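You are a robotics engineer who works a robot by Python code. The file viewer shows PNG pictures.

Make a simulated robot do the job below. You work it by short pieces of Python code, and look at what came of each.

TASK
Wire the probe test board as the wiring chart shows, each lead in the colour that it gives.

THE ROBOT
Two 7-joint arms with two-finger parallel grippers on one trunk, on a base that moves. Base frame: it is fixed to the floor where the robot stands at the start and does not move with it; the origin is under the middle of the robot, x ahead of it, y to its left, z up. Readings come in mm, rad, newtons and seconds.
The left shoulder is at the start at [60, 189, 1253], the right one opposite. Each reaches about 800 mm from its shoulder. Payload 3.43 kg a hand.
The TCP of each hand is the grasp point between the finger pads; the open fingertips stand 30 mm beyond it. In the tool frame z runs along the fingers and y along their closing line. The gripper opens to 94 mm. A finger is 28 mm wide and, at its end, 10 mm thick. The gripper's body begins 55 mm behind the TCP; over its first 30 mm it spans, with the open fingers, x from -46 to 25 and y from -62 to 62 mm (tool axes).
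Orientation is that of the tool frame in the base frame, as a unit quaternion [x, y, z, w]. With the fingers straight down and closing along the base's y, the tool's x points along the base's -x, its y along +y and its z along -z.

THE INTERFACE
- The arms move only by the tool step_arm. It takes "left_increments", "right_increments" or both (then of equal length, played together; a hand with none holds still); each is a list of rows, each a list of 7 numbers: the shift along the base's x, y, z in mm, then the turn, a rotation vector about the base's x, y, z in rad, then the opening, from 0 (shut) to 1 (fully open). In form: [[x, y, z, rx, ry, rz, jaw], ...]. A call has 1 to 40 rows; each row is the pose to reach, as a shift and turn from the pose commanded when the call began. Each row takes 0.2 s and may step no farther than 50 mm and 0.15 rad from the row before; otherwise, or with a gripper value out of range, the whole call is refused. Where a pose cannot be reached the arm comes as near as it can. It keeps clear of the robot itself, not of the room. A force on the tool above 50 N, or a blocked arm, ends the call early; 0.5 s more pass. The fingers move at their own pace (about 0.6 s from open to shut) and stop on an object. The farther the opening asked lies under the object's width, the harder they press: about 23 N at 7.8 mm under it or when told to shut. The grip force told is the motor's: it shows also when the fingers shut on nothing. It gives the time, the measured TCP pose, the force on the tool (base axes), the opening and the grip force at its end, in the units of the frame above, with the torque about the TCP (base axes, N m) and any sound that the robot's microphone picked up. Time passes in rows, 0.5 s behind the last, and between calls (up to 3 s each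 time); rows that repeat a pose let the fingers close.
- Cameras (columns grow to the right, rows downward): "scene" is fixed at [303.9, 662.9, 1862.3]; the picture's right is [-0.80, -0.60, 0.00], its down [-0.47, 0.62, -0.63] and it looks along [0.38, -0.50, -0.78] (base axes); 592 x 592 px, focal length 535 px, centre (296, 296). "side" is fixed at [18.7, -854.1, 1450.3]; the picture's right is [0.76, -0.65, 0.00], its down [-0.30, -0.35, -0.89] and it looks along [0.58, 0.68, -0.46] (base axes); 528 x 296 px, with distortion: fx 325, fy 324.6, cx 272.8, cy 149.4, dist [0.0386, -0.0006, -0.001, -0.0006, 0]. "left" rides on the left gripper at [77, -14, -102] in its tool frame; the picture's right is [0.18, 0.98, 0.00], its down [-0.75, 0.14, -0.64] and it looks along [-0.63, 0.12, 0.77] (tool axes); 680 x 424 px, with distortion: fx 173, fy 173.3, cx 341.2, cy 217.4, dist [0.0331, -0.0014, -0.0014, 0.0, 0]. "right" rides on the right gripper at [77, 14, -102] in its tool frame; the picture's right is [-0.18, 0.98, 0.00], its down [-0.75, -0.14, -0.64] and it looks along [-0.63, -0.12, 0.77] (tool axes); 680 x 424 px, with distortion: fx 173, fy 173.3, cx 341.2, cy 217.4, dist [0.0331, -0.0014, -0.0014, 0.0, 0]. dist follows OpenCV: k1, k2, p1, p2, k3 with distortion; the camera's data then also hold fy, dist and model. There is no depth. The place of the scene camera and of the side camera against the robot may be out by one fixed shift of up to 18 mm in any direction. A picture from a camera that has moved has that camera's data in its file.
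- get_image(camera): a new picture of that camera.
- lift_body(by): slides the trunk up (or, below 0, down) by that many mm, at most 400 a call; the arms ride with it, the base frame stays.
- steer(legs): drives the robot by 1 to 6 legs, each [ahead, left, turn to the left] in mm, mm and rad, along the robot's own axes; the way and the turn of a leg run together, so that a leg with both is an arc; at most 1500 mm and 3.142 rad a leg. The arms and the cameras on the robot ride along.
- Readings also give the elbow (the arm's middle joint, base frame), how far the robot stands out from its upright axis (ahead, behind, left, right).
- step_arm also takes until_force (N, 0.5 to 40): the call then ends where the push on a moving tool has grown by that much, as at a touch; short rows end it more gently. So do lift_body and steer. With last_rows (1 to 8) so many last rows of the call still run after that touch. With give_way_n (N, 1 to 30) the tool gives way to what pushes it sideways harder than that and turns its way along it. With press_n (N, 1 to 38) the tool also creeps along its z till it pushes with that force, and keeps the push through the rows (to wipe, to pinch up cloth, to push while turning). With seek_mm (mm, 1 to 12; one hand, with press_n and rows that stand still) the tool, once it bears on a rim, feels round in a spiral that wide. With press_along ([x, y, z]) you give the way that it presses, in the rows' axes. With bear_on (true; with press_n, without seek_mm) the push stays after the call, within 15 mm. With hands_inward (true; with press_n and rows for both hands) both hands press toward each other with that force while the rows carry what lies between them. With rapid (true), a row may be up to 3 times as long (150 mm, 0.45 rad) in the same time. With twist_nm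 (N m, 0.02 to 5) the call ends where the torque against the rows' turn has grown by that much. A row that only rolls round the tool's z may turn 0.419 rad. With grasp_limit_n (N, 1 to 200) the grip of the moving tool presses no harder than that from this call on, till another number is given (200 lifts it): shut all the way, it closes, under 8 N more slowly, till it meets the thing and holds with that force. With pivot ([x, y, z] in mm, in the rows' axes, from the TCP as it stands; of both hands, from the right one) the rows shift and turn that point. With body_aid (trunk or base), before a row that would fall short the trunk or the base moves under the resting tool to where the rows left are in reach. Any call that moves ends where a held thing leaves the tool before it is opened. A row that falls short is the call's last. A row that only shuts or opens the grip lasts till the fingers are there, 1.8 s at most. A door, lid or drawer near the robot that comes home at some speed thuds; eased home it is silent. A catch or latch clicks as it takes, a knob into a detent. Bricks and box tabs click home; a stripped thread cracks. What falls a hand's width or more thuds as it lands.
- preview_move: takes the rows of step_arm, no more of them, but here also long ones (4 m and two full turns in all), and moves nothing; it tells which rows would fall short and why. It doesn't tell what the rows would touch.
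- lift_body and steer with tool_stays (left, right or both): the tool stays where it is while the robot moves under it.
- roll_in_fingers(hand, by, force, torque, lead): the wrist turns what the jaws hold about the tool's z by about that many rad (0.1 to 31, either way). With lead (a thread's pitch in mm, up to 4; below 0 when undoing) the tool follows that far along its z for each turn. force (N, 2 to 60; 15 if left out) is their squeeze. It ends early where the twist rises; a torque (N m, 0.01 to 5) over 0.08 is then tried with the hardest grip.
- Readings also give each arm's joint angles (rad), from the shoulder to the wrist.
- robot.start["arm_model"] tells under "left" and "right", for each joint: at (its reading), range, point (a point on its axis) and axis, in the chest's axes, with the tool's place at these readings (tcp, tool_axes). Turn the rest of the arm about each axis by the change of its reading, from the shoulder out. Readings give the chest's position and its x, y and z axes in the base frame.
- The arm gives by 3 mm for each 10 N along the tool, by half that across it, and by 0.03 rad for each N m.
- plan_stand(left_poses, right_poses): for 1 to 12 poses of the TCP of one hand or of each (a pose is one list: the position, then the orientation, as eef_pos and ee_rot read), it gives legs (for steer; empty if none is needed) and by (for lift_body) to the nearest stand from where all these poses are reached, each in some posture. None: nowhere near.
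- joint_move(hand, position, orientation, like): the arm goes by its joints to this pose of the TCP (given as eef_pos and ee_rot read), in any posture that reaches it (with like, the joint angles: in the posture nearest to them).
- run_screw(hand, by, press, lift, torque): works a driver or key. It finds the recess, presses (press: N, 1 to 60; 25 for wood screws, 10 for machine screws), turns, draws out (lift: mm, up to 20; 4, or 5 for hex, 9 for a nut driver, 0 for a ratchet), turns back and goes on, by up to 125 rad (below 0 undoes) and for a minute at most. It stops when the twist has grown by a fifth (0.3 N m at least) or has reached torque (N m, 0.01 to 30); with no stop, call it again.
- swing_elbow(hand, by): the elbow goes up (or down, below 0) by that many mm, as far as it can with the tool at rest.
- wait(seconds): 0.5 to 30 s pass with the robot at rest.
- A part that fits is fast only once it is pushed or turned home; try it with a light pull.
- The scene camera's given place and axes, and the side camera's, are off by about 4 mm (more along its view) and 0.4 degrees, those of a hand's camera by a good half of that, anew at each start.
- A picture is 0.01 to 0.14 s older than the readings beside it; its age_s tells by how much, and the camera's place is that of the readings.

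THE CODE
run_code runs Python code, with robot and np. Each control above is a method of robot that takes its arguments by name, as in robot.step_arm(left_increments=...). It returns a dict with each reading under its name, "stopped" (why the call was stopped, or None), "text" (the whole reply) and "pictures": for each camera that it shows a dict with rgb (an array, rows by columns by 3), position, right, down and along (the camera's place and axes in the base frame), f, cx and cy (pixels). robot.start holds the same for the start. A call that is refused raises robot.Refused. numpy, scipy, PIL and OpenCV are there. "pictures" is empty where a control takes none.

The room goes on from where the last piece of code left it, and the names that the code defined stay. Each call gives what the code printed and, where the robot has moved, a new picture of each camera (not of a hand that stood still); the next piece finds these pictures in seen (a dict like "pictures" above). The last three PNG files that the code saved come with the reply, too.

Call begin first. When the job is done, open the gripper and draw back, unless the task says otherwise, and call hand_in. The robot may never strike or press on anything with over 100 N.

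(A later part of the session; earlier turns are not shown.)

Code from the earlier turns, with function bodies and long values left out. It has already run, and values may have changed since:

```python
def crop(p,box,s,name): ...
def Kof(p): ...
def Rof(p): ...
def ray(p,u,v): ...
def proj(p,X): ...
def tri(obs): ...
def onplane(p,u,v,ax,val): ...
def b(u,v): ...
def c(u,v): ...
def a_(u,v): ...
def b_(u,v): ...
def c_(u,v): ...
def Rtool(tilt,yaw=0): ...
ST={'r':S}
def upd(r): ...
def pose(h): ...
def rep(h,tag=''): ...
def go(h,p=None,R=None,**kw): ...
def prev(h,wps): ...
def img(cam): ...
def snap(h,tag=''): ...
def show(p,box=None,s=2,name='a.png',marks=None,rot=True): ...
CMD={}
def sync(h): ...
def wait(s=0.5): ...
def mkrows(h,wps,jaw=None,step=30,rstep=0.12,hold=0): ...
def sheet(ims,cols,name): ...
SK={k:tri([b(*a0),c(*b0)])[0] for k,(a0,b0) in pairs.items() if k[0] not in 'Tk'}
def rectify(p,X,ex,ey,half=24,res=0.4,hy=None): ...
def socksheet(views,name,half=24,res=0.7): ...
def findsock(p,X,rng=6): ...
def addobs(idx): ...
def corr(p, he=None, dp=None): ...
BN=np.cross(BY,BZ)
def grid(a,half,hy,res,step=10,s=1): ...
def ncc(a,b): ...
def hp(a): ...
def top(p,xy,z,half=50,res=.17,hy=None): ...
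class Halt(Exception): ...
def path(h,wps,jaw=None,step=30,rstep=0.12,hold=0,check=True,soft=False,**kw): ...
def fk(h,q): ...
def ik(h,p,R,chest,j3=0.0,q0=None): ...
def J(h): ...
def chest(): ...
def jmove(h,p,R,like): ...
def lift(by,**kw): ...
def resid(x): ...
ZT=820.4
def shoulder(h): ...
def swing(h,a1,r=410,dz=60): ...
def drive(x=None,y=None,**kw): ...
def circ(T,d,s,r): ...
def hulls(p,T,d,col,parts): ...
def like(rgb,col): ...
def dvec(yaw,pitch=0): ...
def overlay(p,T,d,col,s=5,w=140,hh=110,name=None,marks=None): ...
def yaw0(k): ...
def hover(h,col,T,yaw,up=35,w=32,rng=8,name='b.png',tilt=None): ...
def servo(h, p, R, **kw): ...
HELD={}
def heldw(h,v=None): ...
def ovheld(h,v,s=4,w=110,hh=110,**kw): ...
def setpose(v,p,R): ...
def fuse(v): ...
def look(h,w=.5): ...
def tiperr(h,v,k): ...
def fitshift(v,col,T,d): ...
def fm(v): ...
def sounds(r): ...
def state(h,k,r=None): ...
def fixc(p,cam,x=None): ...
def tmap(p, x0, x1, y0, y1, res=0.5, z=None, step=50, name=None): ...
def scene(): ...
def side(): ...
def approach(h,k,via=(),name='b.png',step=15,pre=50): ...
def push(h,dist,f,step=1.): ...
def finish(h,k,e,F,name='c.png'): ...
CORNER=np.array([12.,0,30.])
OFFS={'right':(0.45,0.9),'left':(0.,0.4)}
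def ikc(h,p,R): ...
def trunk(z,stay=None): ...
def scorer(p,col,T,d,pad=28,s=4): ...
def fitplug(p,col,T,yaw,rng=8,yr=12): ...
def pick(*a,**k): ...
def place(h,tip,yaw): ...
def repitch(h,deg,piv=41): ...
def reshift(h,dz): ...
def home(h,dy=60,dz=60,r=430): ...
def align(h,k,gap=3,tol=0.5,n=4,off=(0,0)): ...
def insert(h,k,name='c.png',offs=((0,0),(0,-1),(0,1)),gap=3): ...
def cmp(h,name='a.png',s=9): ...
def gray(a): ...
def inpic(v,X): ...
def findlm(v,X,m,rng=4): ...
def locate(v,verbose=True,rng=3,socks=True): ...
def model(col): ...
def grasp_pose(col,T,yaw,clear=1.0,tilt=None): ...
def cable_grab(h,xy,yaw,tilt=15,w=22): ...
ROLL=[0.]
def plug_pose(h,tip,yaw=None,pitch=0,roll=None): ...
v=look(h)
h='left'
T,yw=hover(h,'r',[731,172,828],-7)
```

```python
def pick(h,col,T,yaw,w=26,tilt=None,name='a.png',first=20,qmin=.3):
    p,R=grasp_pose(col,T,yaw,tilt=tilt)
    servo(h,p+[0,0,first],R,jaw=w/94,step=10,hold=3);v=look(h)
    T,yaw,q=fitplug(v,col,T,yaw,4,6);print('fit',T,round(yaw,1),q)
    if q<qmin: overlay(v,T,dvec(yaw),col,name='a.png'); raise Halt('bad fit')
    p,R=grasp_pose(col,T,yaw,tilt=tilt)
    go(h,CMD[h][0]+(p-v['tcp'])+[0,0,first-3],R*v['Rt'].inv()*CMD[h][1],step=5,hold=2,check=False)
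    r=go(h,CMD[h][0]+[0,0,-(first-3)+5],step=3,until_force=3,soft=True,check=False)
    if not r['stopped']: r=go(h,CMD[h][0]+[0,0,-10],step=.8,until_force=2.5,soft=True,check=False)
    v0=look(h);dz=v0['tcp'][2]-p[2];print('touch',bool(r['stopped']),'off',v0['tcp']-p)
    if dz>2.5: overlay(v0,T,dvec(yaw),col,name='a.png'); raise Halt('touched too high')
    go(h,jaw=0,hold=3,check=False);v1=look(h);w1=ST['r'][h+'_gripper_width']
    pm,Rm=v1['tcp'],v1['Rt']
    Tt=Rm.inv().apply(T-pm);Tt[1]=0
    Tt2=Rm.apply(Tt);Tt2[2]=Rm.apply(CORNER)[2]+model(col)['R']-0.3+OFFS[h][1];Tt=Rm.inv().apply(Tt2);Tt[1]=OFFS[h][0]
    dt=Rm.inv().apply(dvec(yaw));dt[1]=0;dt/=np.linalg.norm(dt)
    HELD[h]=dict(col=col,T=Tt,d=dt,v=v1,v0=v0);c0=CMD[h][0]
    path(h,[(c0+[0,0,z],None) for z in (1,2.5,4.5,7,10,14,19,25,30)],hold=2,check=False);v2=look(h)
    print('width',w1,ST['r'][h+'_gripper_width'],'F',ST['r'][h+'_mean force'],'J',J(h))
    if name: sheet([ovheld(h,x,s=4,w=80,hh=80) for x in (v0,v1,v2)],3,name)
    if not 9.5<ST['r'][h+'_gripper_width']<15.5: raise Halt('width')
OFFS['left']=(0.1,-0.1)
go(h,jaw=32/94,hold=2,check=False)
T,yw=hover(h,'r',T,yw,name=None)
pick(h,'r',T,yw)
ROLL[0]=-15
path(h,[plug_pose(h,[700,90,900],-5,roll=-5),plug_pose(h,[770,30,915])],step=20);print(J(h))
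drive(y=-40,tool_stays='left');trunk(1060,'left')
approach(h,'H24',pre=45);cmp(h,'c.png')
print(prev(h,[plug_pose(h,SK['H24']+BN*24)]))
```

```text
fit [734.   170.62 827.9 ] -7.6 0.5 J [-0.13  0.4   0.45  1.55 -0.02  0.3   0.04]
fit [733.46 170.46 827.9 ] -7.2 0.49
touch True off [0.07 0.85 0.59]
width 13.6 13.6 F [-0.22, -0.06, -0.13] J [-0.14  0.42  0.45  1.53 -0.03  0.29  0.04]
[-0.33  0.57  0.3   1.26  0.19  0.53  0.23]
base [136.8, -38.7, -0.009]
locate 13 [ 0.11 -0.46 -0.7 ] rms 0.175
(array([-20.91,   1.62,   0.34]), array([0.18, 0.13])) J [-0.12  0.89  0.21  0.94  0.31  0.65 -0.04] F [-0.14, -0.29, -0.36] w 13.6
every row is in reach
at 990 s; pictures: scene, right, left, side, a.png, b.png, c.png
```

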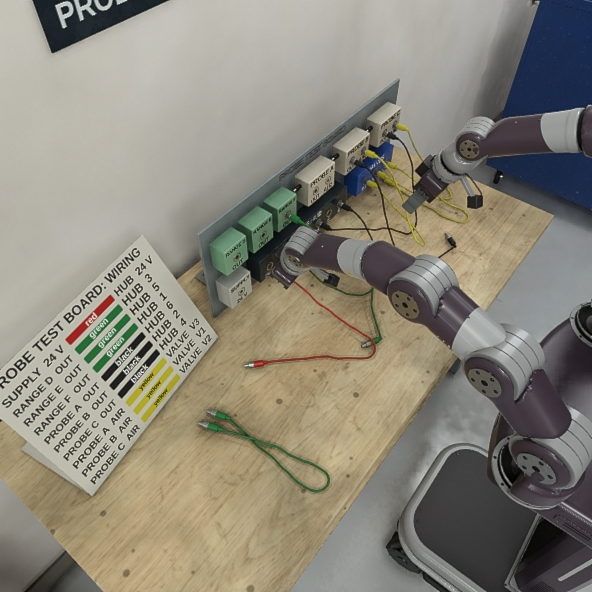

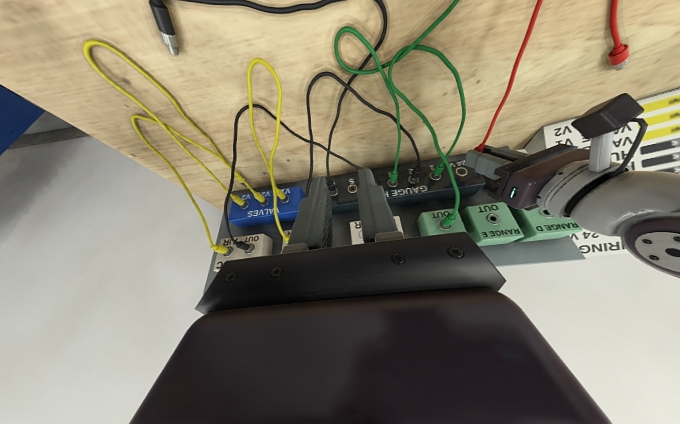

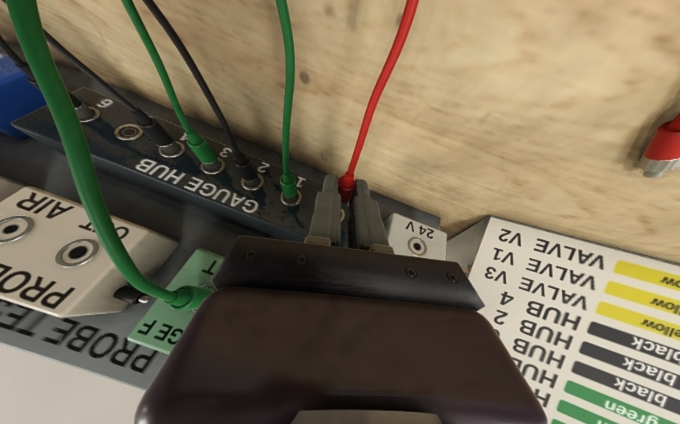

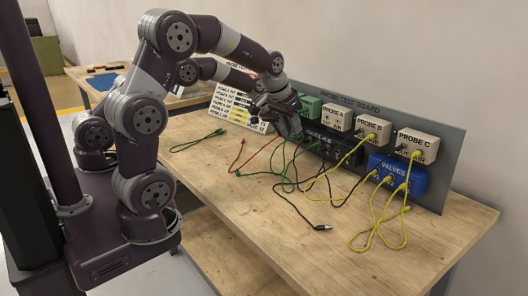

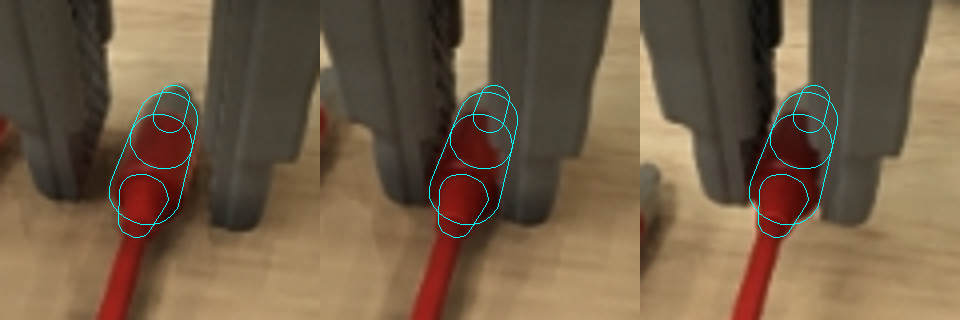

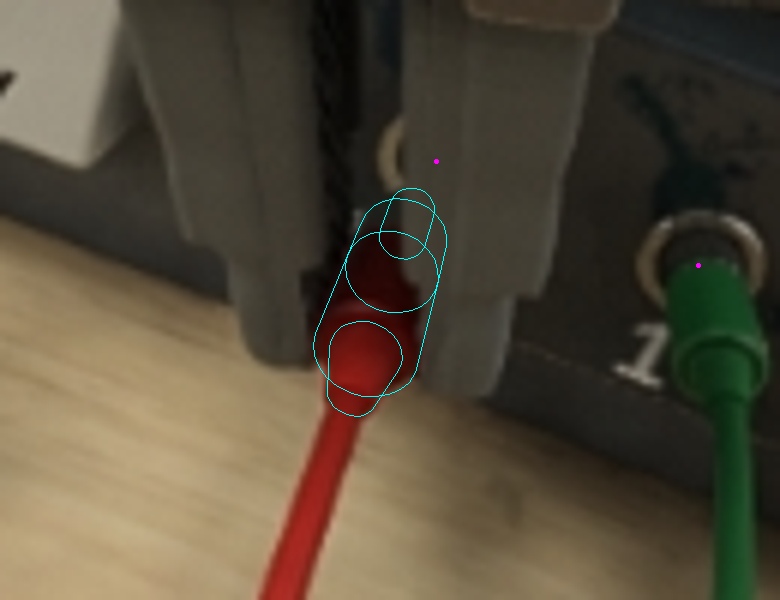

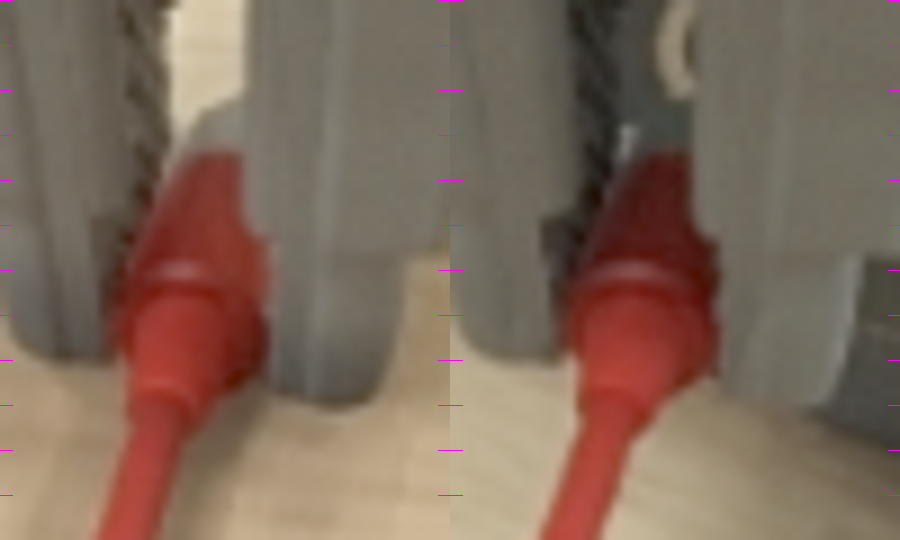

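```python
insert(h,'H24',offs=((0,0),(0,.9),(0,-.9)));ROLL[0]=0
path(h,[(CMD[h][0]+[-70,25,30],None),([690,170,980],Rtool(22,30))],step=25)
v=look(h);tmap(v,600,900,-20,400,.45,ZT+7.5,20,'a.png');print(J(h))
```

```text
aligned [-2.93  0.91 -0.05] 4
first (0, 0) [ 3.6  -0.06  0.09] [-2.19 -1.58  0.14] []
home [ 9.73 -0.3  -0.76] [-7.31 -1.29  1.83] ['heard: snap'] True
pull [ 9.65 -0.28 -0.67] [ 4.21 -2.05 -1.34] []
again [ 9.72 -0.29 -0.69] [-3.01 -2.7  -1.14] []
released H24 []
[-0.03  0.34  0.38  1.49 -0.36  0.62  0.82]
at 1016 s; pictures: scene, left, side, c.png, a.png
```

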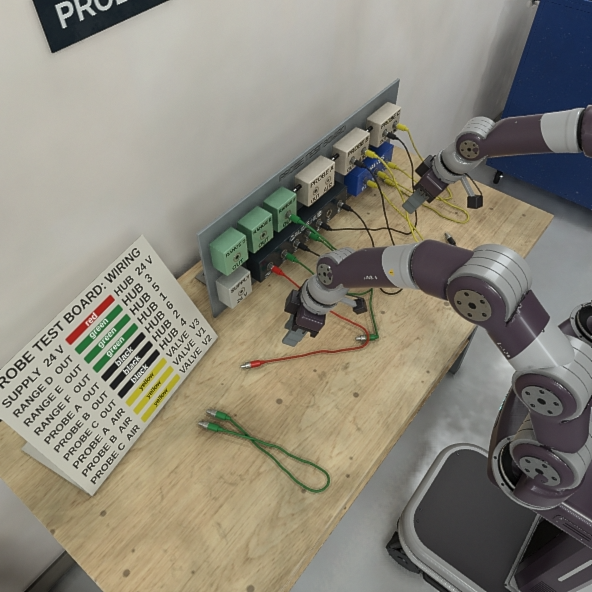

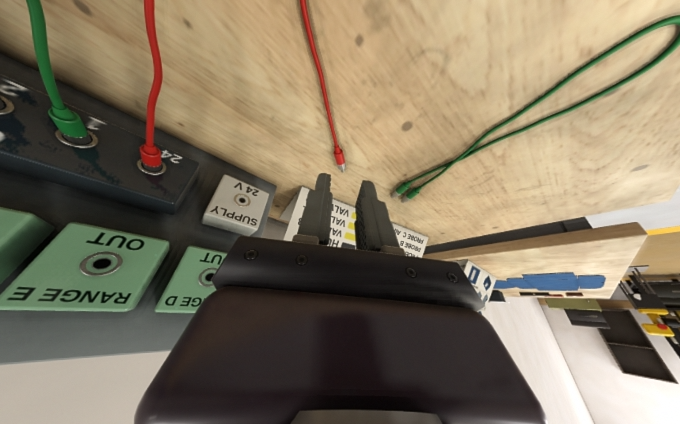

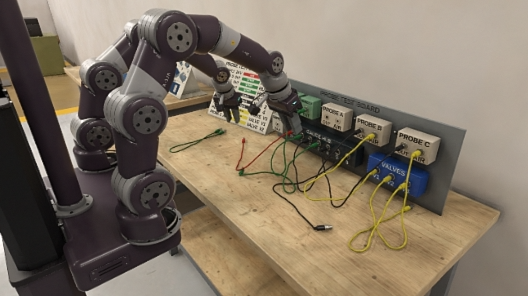

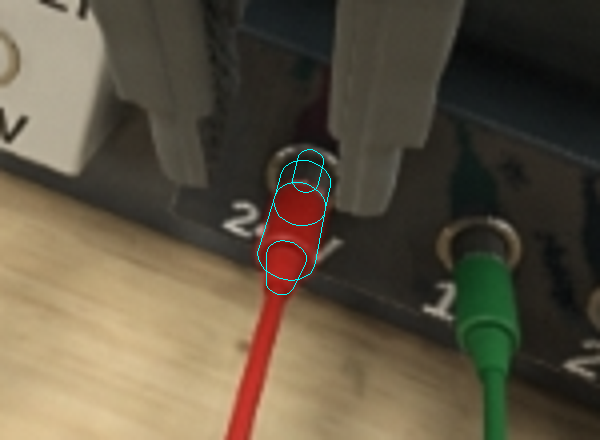

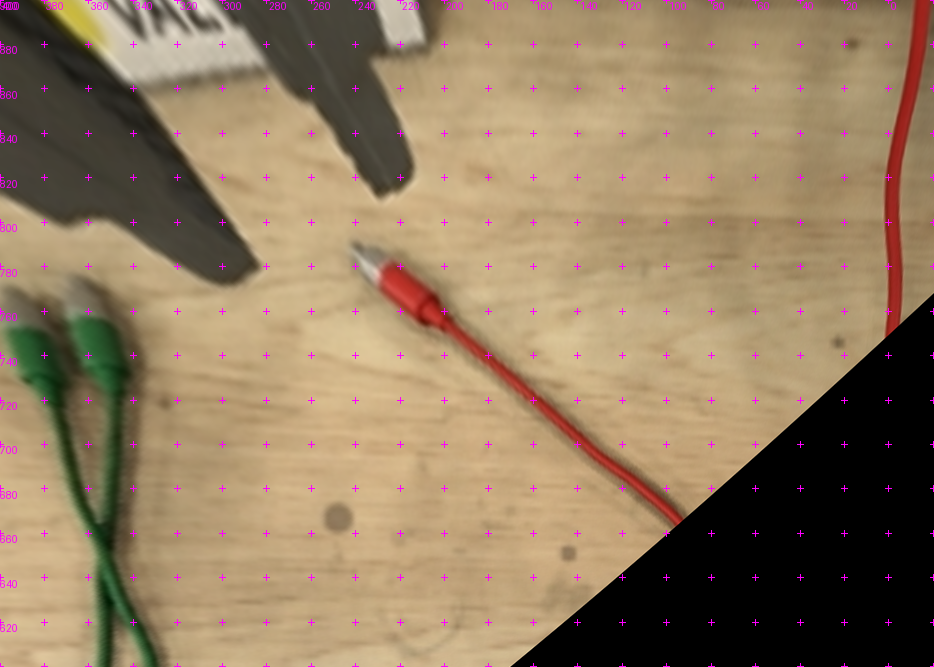

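```python
T,yw=hover(h,'r',[788,240,828],49,name=None)
pick(h,'r',T,yw)
path(h,[plug_pose(h,[790,190,900],25),plug_pose(h,[800,140,910],5)],step=20);print(J(h))
approach(h,'S',pre=45);cmp(h,'c.png')
print(prev(h,[plug_pose(h,SK['S']+BN*24)]))
```

```text
fit [786.63 239.68 827.9 ] 51.3 0.55 J [ 0.    0.77  0.36  1.1  -0.54  0.68  1.24]
fit [786.45 241.08 827.9 ] 51.2 0.54
touch True off [ 0.75 -0.72  0.14]
width 13.7 13.7 F [-0.07, -0.05, -0.1] J [-0.01  0.79  0.35  1.07 -0.54  0.72  1.28]
[-0.04  0.61  0.32  1.29 -0.12  0.48  0.23]
locate 6 [ 0.14 -1.    0.06] rms 0.075
(array([-22.63,  -0.86,   0.32]), array([ 0.17, -0.37])) J [-0.04  0.88  0.18  0.98 -0.01  0.67  0.03] F [-0.24, 0.23, -0.04] w 13.7
every row is in reach
at 1034 s; pictures: scene, left, side, a.png, b.png, c.png
```

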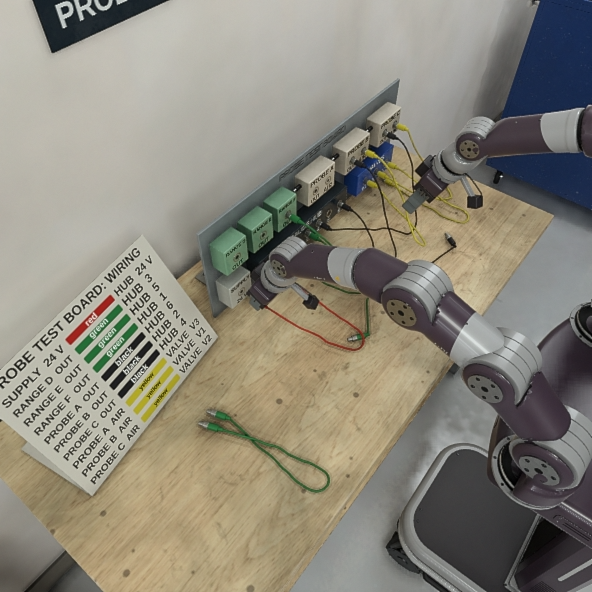

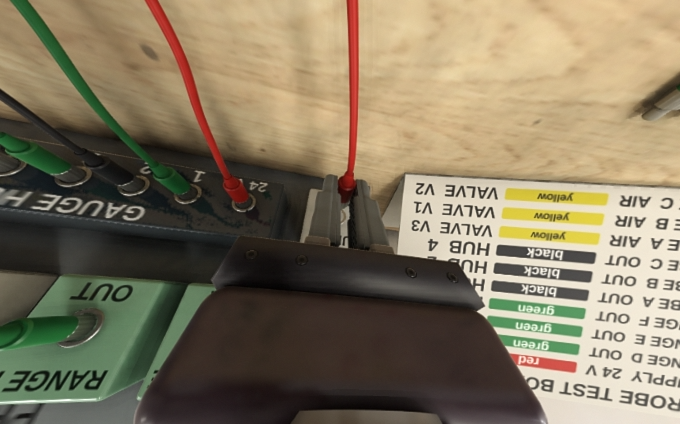

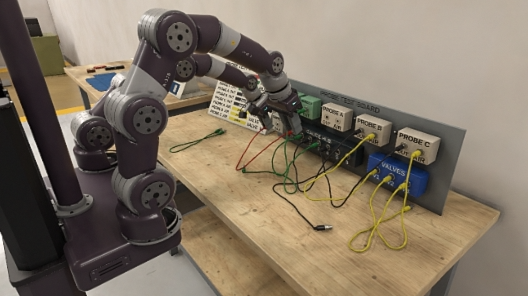

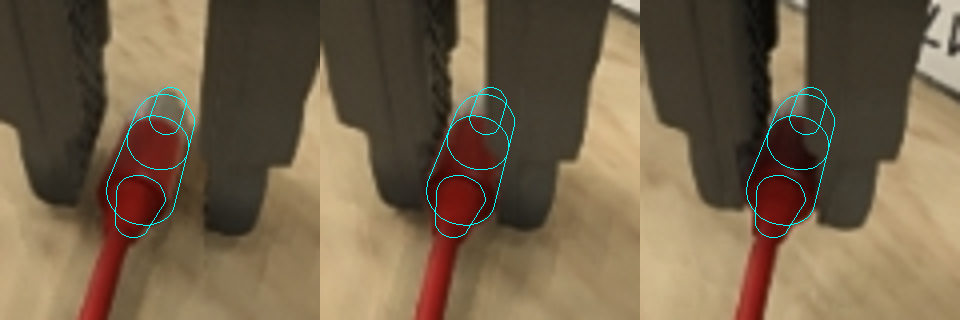

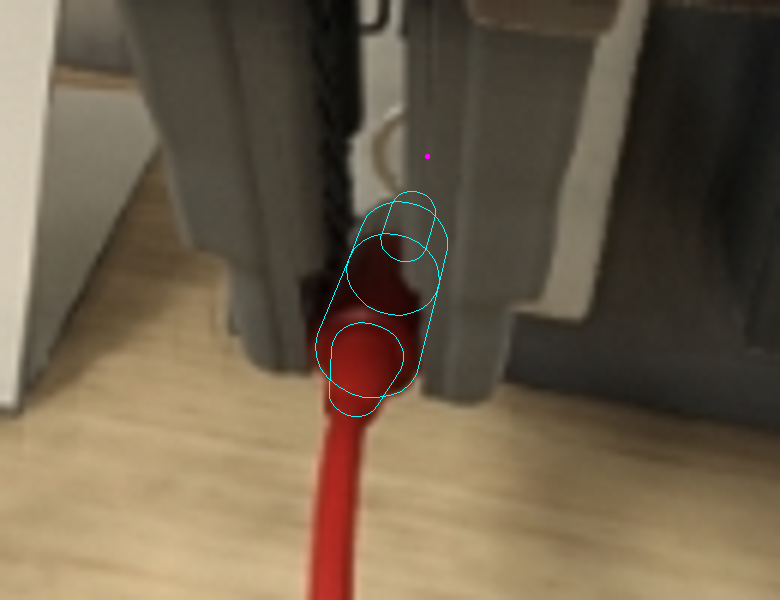

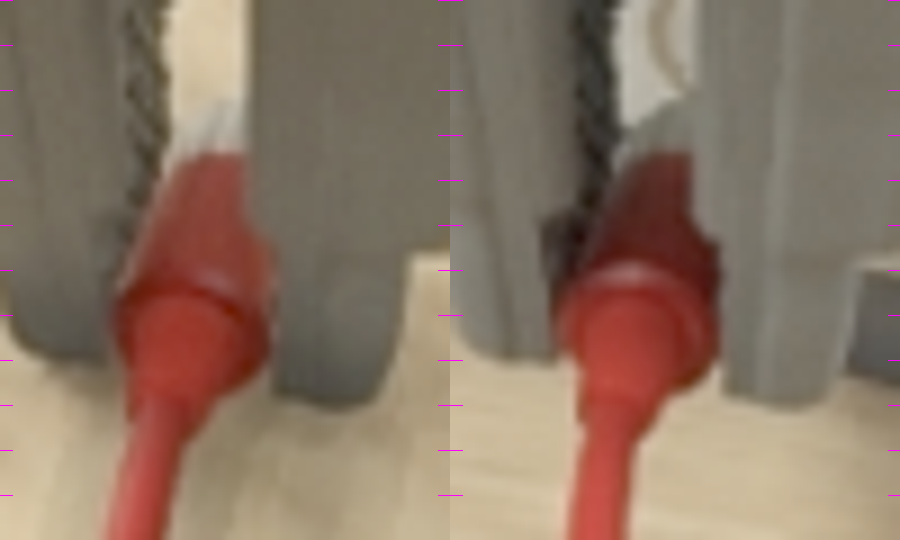

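```python
insert(h,'S',offs=((0,-.2),(0,.8),(0,-1.1)))
path(h,[(CMD[h][0]+[-70,0,40],None),([620,100,990],Rtool(15,20))],step=25)
v=look(h);tmap(v,520,800,-200,220,.4,ZT+5,20,'a.png');print(J(h))
crop(img('side'),(200,110,340,220),7,'b.png')
```

```text
aligned [-2.71 -0.44 -1.  ] 4
first (0, -0.2) [ 0.93 -0.62 -1.31] [-0.17 -0.46  0.96] []
aligned [-2.44  0.42  0.3 ] 4
first (0, 0.8) [ 5.65 -0.53 -0.95] [ 0.6  -0.56 -2.38] []
home [10.7  -0.37 -0.56] [-5.27 -0.72 -2.39] ['heard: snap'] True
pull [10.82 -0.46 -0.68] [ 3.47 -1.16 -2.63] []
again [10.93 -0.48 -0.78] [-2.38 -1.33 -2.4 ] []
released S []
[-0.18  0.19  0.39  1.67 -0.23  0.68  0.69]
at 1068 s; pictures: scene, left, side, c.png, a.png, b.png
```

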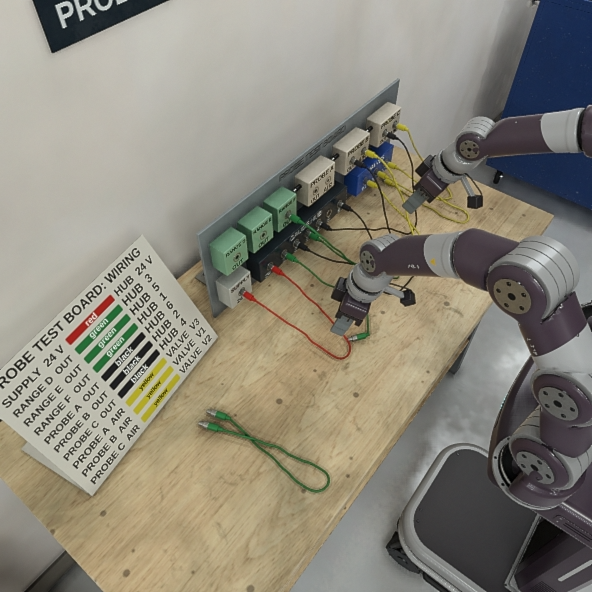

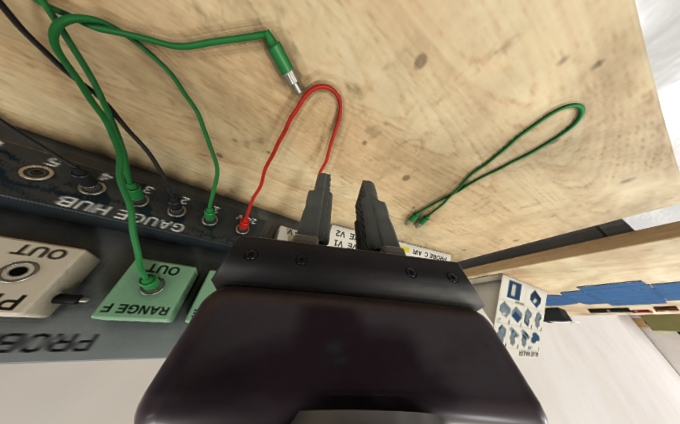

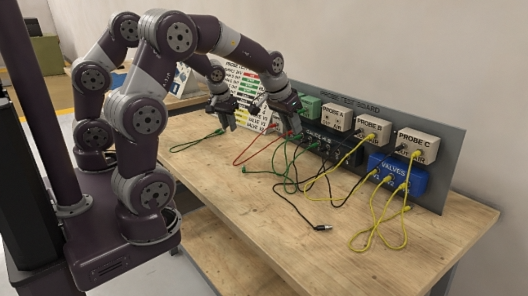

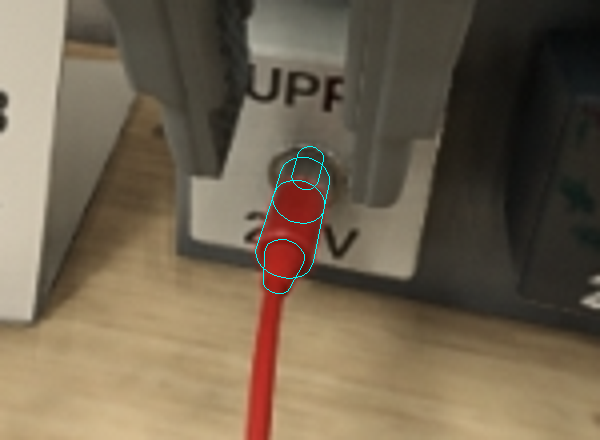

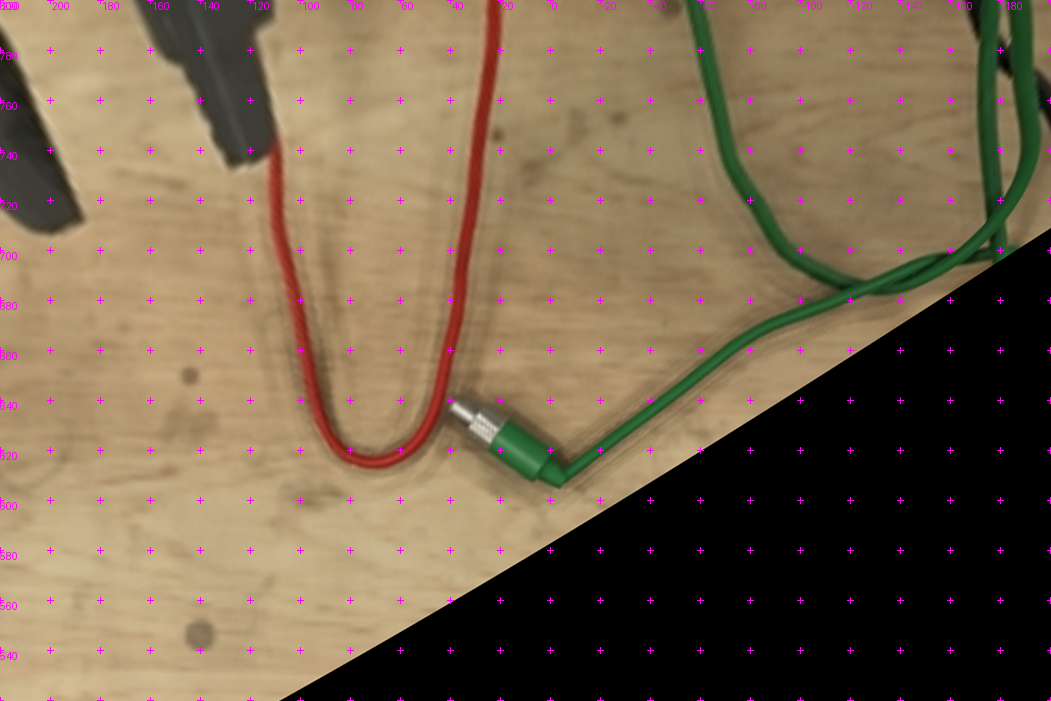

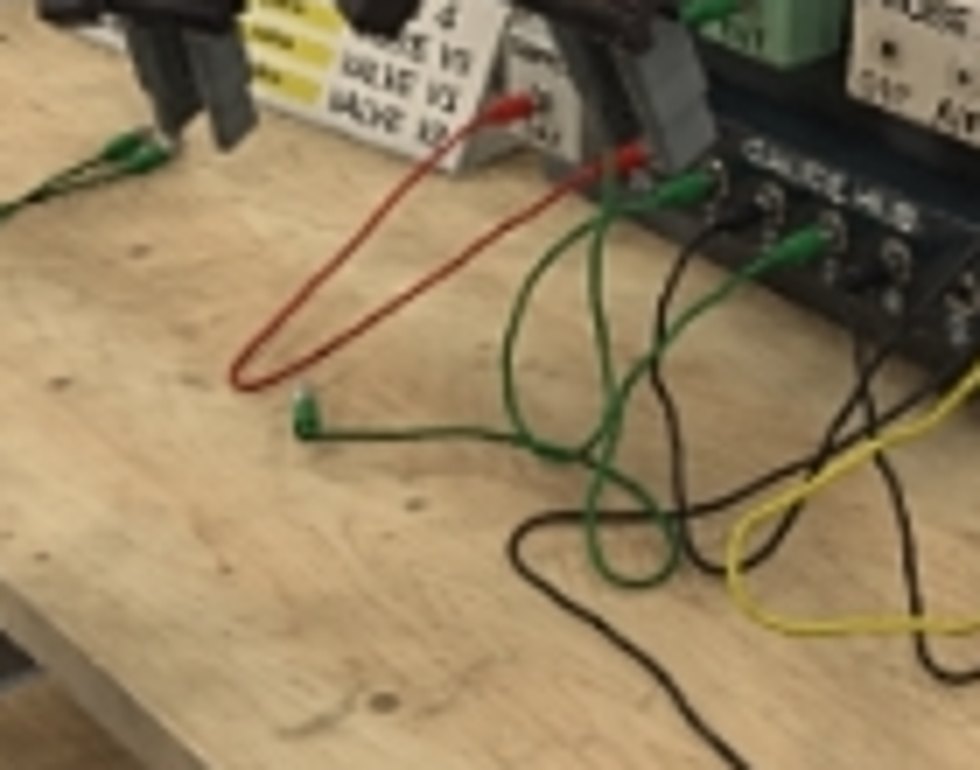

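```python
go('right',*home('right',100,20),step=25)
T,yw=hover(h,'g',[637,39,828],56,name=None)
pick(h,'g',T,yw)
path(h,[plug_pose(h,[650,40,930],35),plug_pose(h,[700,60,990],10)],step=12,until_force=4)
trunk(1160,'left');wait(.5);print(ST['r']['left_mean force'],J(h))
crop(img('side'),(220,90,360,220),7,'b.png')
```

```text
fit [636.63  37.74 827.9 ] 56.3 0.56 J [-0.52  0.47  0.55  1.41 -0.64  0.81  1.98]
fit [634.86  36.64 827.9 ] 56.2 0.49
touch True off [1.58 1.57 0.75]
width 13.4 13.4 F [-0.28, -0.2, -0.31] J [-0.52  0.46  0.56  1.42 -0.65  0.77  1.99]
[0.0, 0.2, -0.29] [-0.28  0.34  0.5   1.6  -0.58  0.35  0.97]
at 1094 s; pictures: scene, right, left, side, a.png, b.png
```

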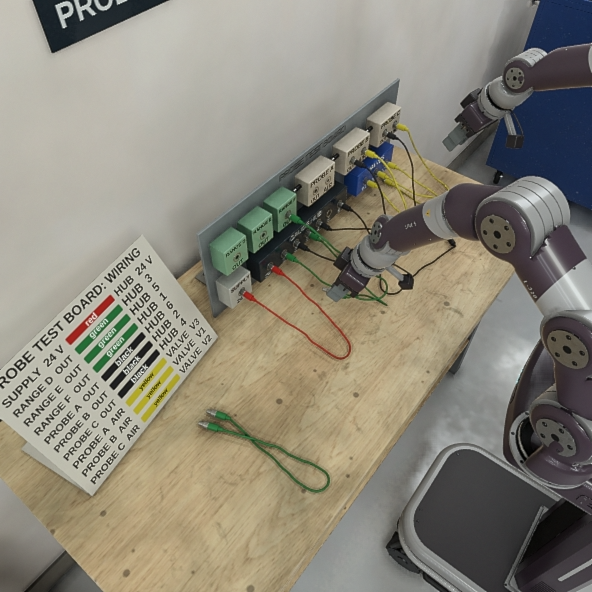

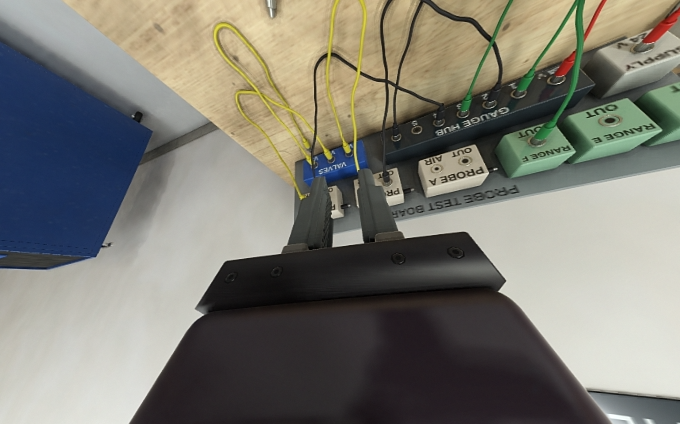

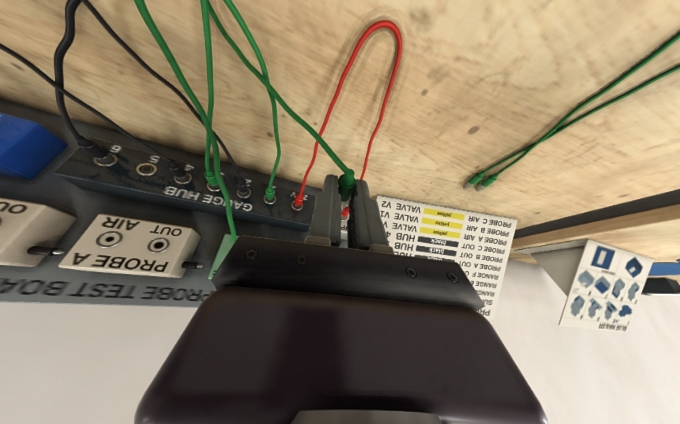

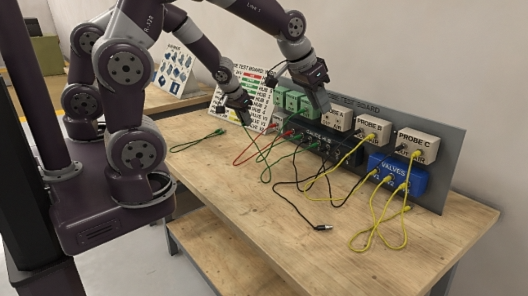

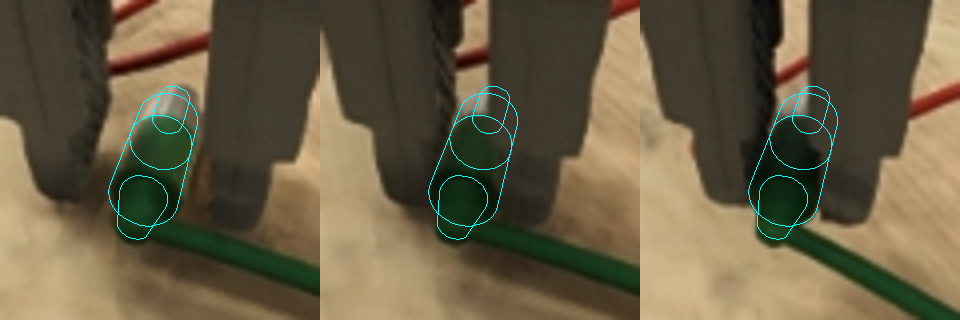

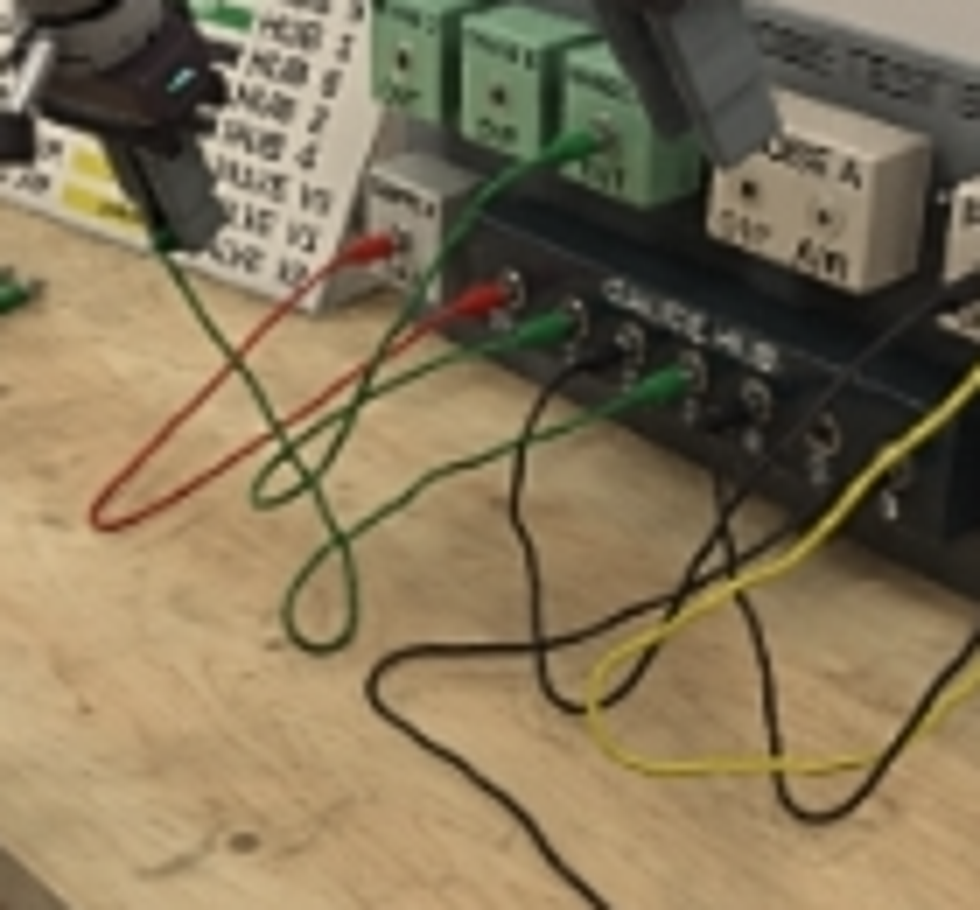

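```python
path(h,[plug_pose(h,[780,100,1020],0)],step=12,until_force=4);wait(.5);print(ST['r']['left_mean force'],J(h))
trunk(1185,'left')
approach(h,'D',pre=45,step=10,name=None);cmp(h,'c.png')
print(prev(h,[plug_pose(h,SK['D']+BN*24)]))
crop(img('side'),(220,80,360,210),7,'b.png')
```

```text
[-0.05, -0.06, -0.22] [-0.1   0.56  0.27  1.4  -0.1   0.48  0.19]
locate 13 [0.22 0.38 0.38] rms 0.425
(array([-19.49,   0.52,  -0.31]), array([0.24, 0.09])) J [-0.04  0.94  0.12  1.   -0.02  0.64  0.03] F [-0.56, -0.57, -0.28] w 13.4
every row is in reach
at 1104 s; pictures: scene, right, left, side, c.png, b.png
```

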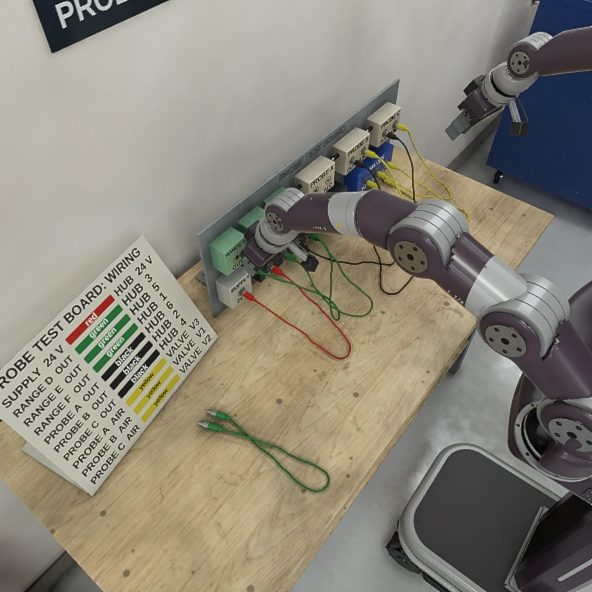

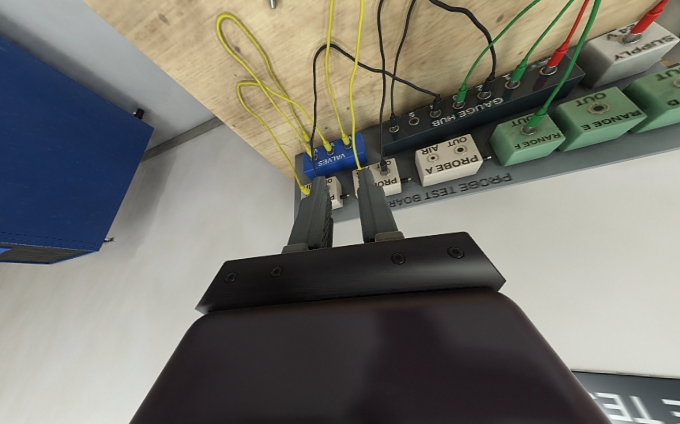

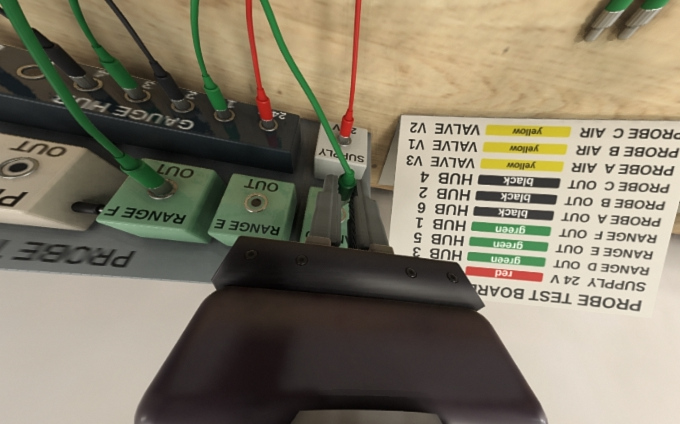

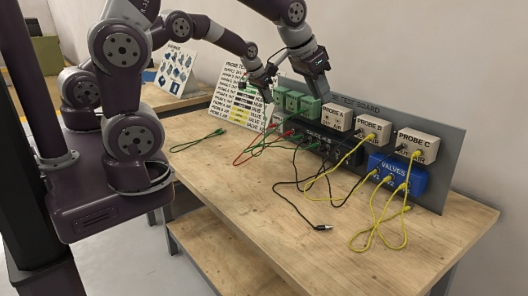

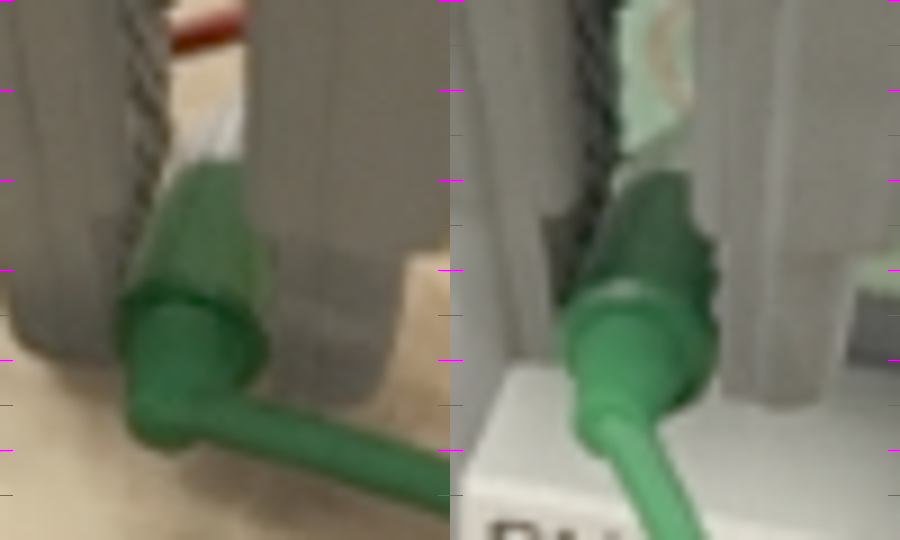

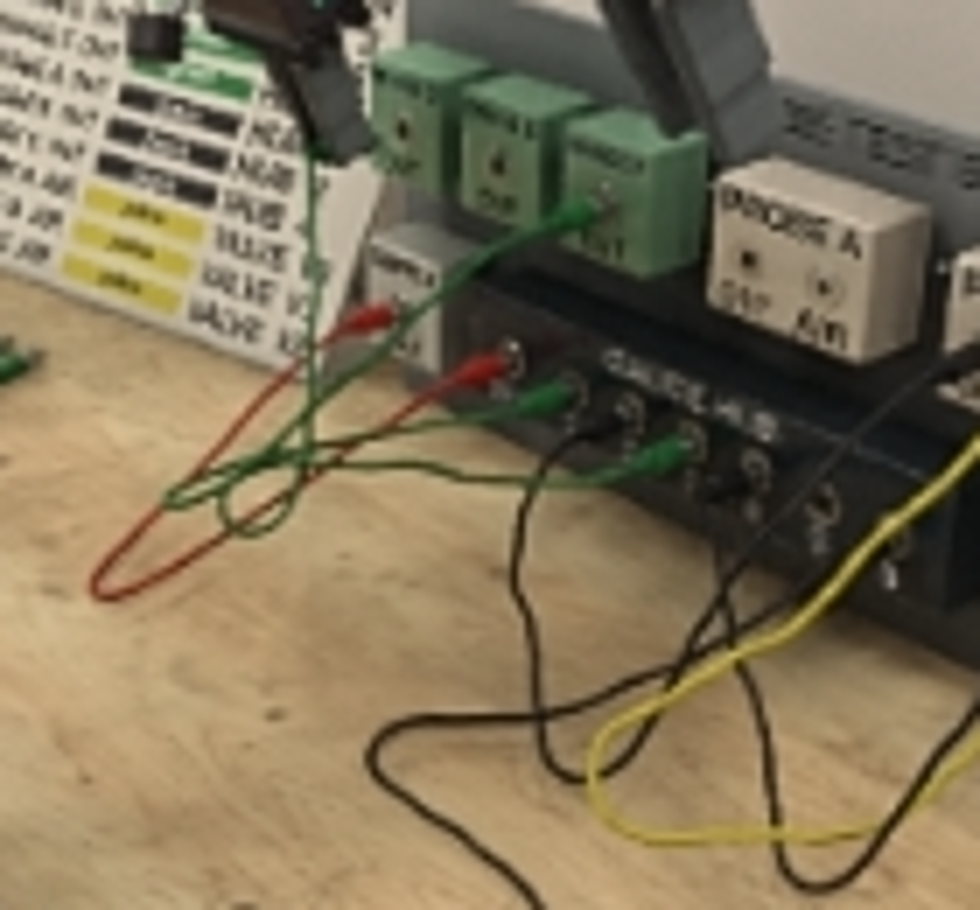

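```python
reshift(h,-.65);repitch(h,1.4)
go(h,*plug_pose(h,SK['D']-BN*8),step=6,hold=1)
insert(h,'D',offs=((0,0),(0,.9),(0,-.9)))
path(h,[(CMD[h][0]+[-60,20,50],Rtool(28)),([620,180,1100],Rtool(22,-20))],step=25)
v=look(h);show(v,(60,0,460,260),3,'a.png')
crop(img('scene'),(200,190,440,380),4.5,'b.png')
```

```text
aligned [-3.45 -0.44  0.38] 2
first (0, 0) [ 0.31 -0.03  0.41] [ 0.03 -0.02  2.42] []
aligned [-3.07  0.24  0.32] 3
first (0, 0.9) [-0.69 -0.09  0.32] [ 0.13 -0.25  0.1 ] []
aligned [-2.53  0.46 -0.19] 1
first (0, -0.9) [-0.6   0.13  0.27] [-0.39 -1.03  0.85] []
Traceback (most recent call last):
  File "code82", line 4, in <module>
    insert(h,'D',offs=((0,0),(0,.9),(0,-.9)))
    ~~~~~~^^^^^^^^^^^^^^^^^^^^^^^^^^^^^^^^^^^
  File "code59", line 19, in insert
    ovheld(h,v,s=6,w=130,hh=100,name='c.png',marks=proj(v,[SK[k] for k in names]));raise Halt('not in the hole')
                                                                                   ^^^^^^^^^^^^^^^^^^^^^^^^^^^^^
Halt: not in the hole
at 1123 s; pictures: scene, left, side, c.png
```

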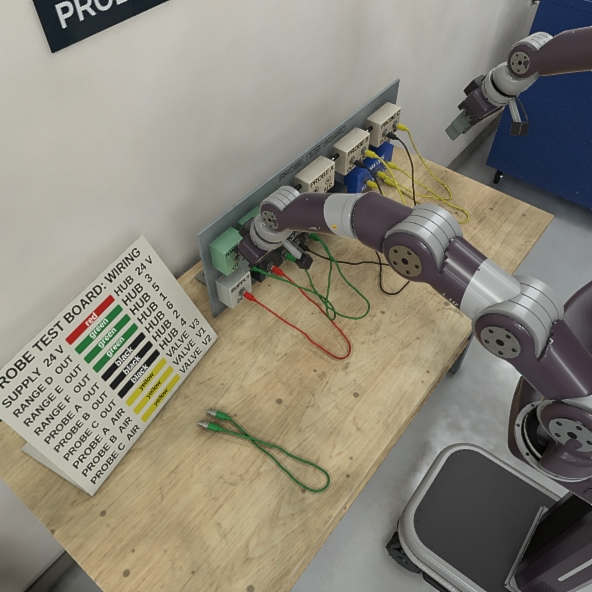

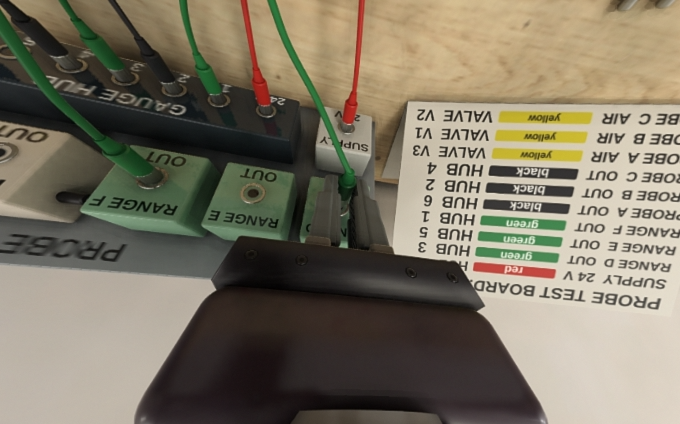

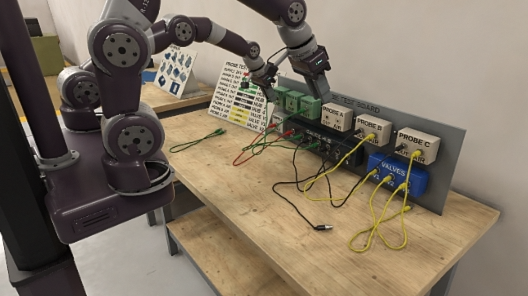

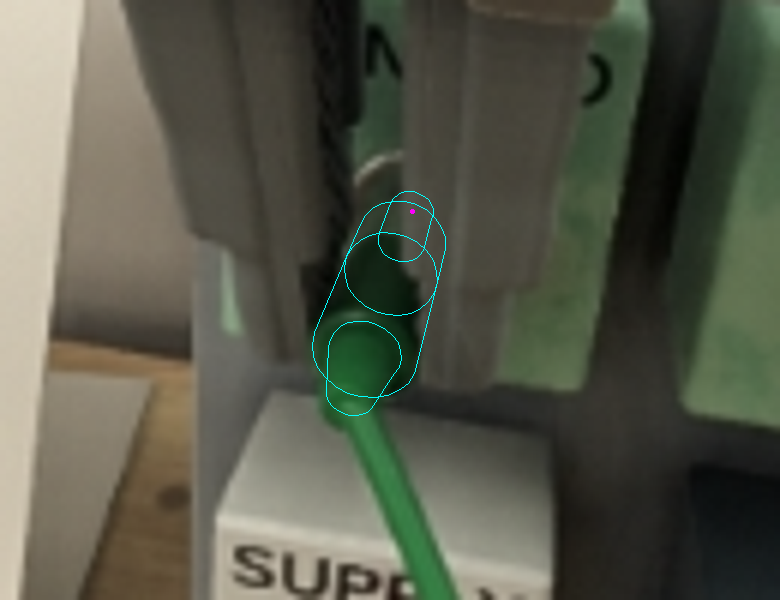

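```python
cmp(h,'a.png')
for i in range(8):
    r=go(h,CMD[h][0]+BN*0.9,step=1.2,hold=3,check=False)
    v,e,F=state(h,'D');print(i,e,F,r[h+'_ft_torque'],sounds(r))
    if -F@BN>9 or e[0]>3: break
```

```text
0 [-3.15  0.58 -0.07] [-0.13 -0.21 -0.14] [0.04, -0.03, 0.0] []
1 [-1.99  0.37 -0.15] [ 0.11 -0.29 -0.22] [-0.01, -0.02, 0.0] []
2 [-1.06  1.08 -0.43] [ 0.09 -0.3  -0.25] [0.01, 0.05, -0.01] []
3 [-0.26  0.31 -0.01] [-0.87 -0.74  0.23] [-0.03, 0.02, -0.06] []
4 [0.28 0.27 0.04] [-1.49 -2.06 -0.31] [-0.04, 0.07, -0.03] []
5 [1.32 0.26 0.05] [-2.   -1.63 -0.02] [-0.05, 0.05, -0.04] []
6 [1.34 0.31 0.04] [-1.83 -1.19 -1.86] [-0.09, 0.12, -0.07] []
7 [1.72 0.28 0.02] [-3.8  -1.43 -1.54] [-0.04, 0.15, -0.06] []
at 1130 s; pictures: scene, left, side, a.png
```

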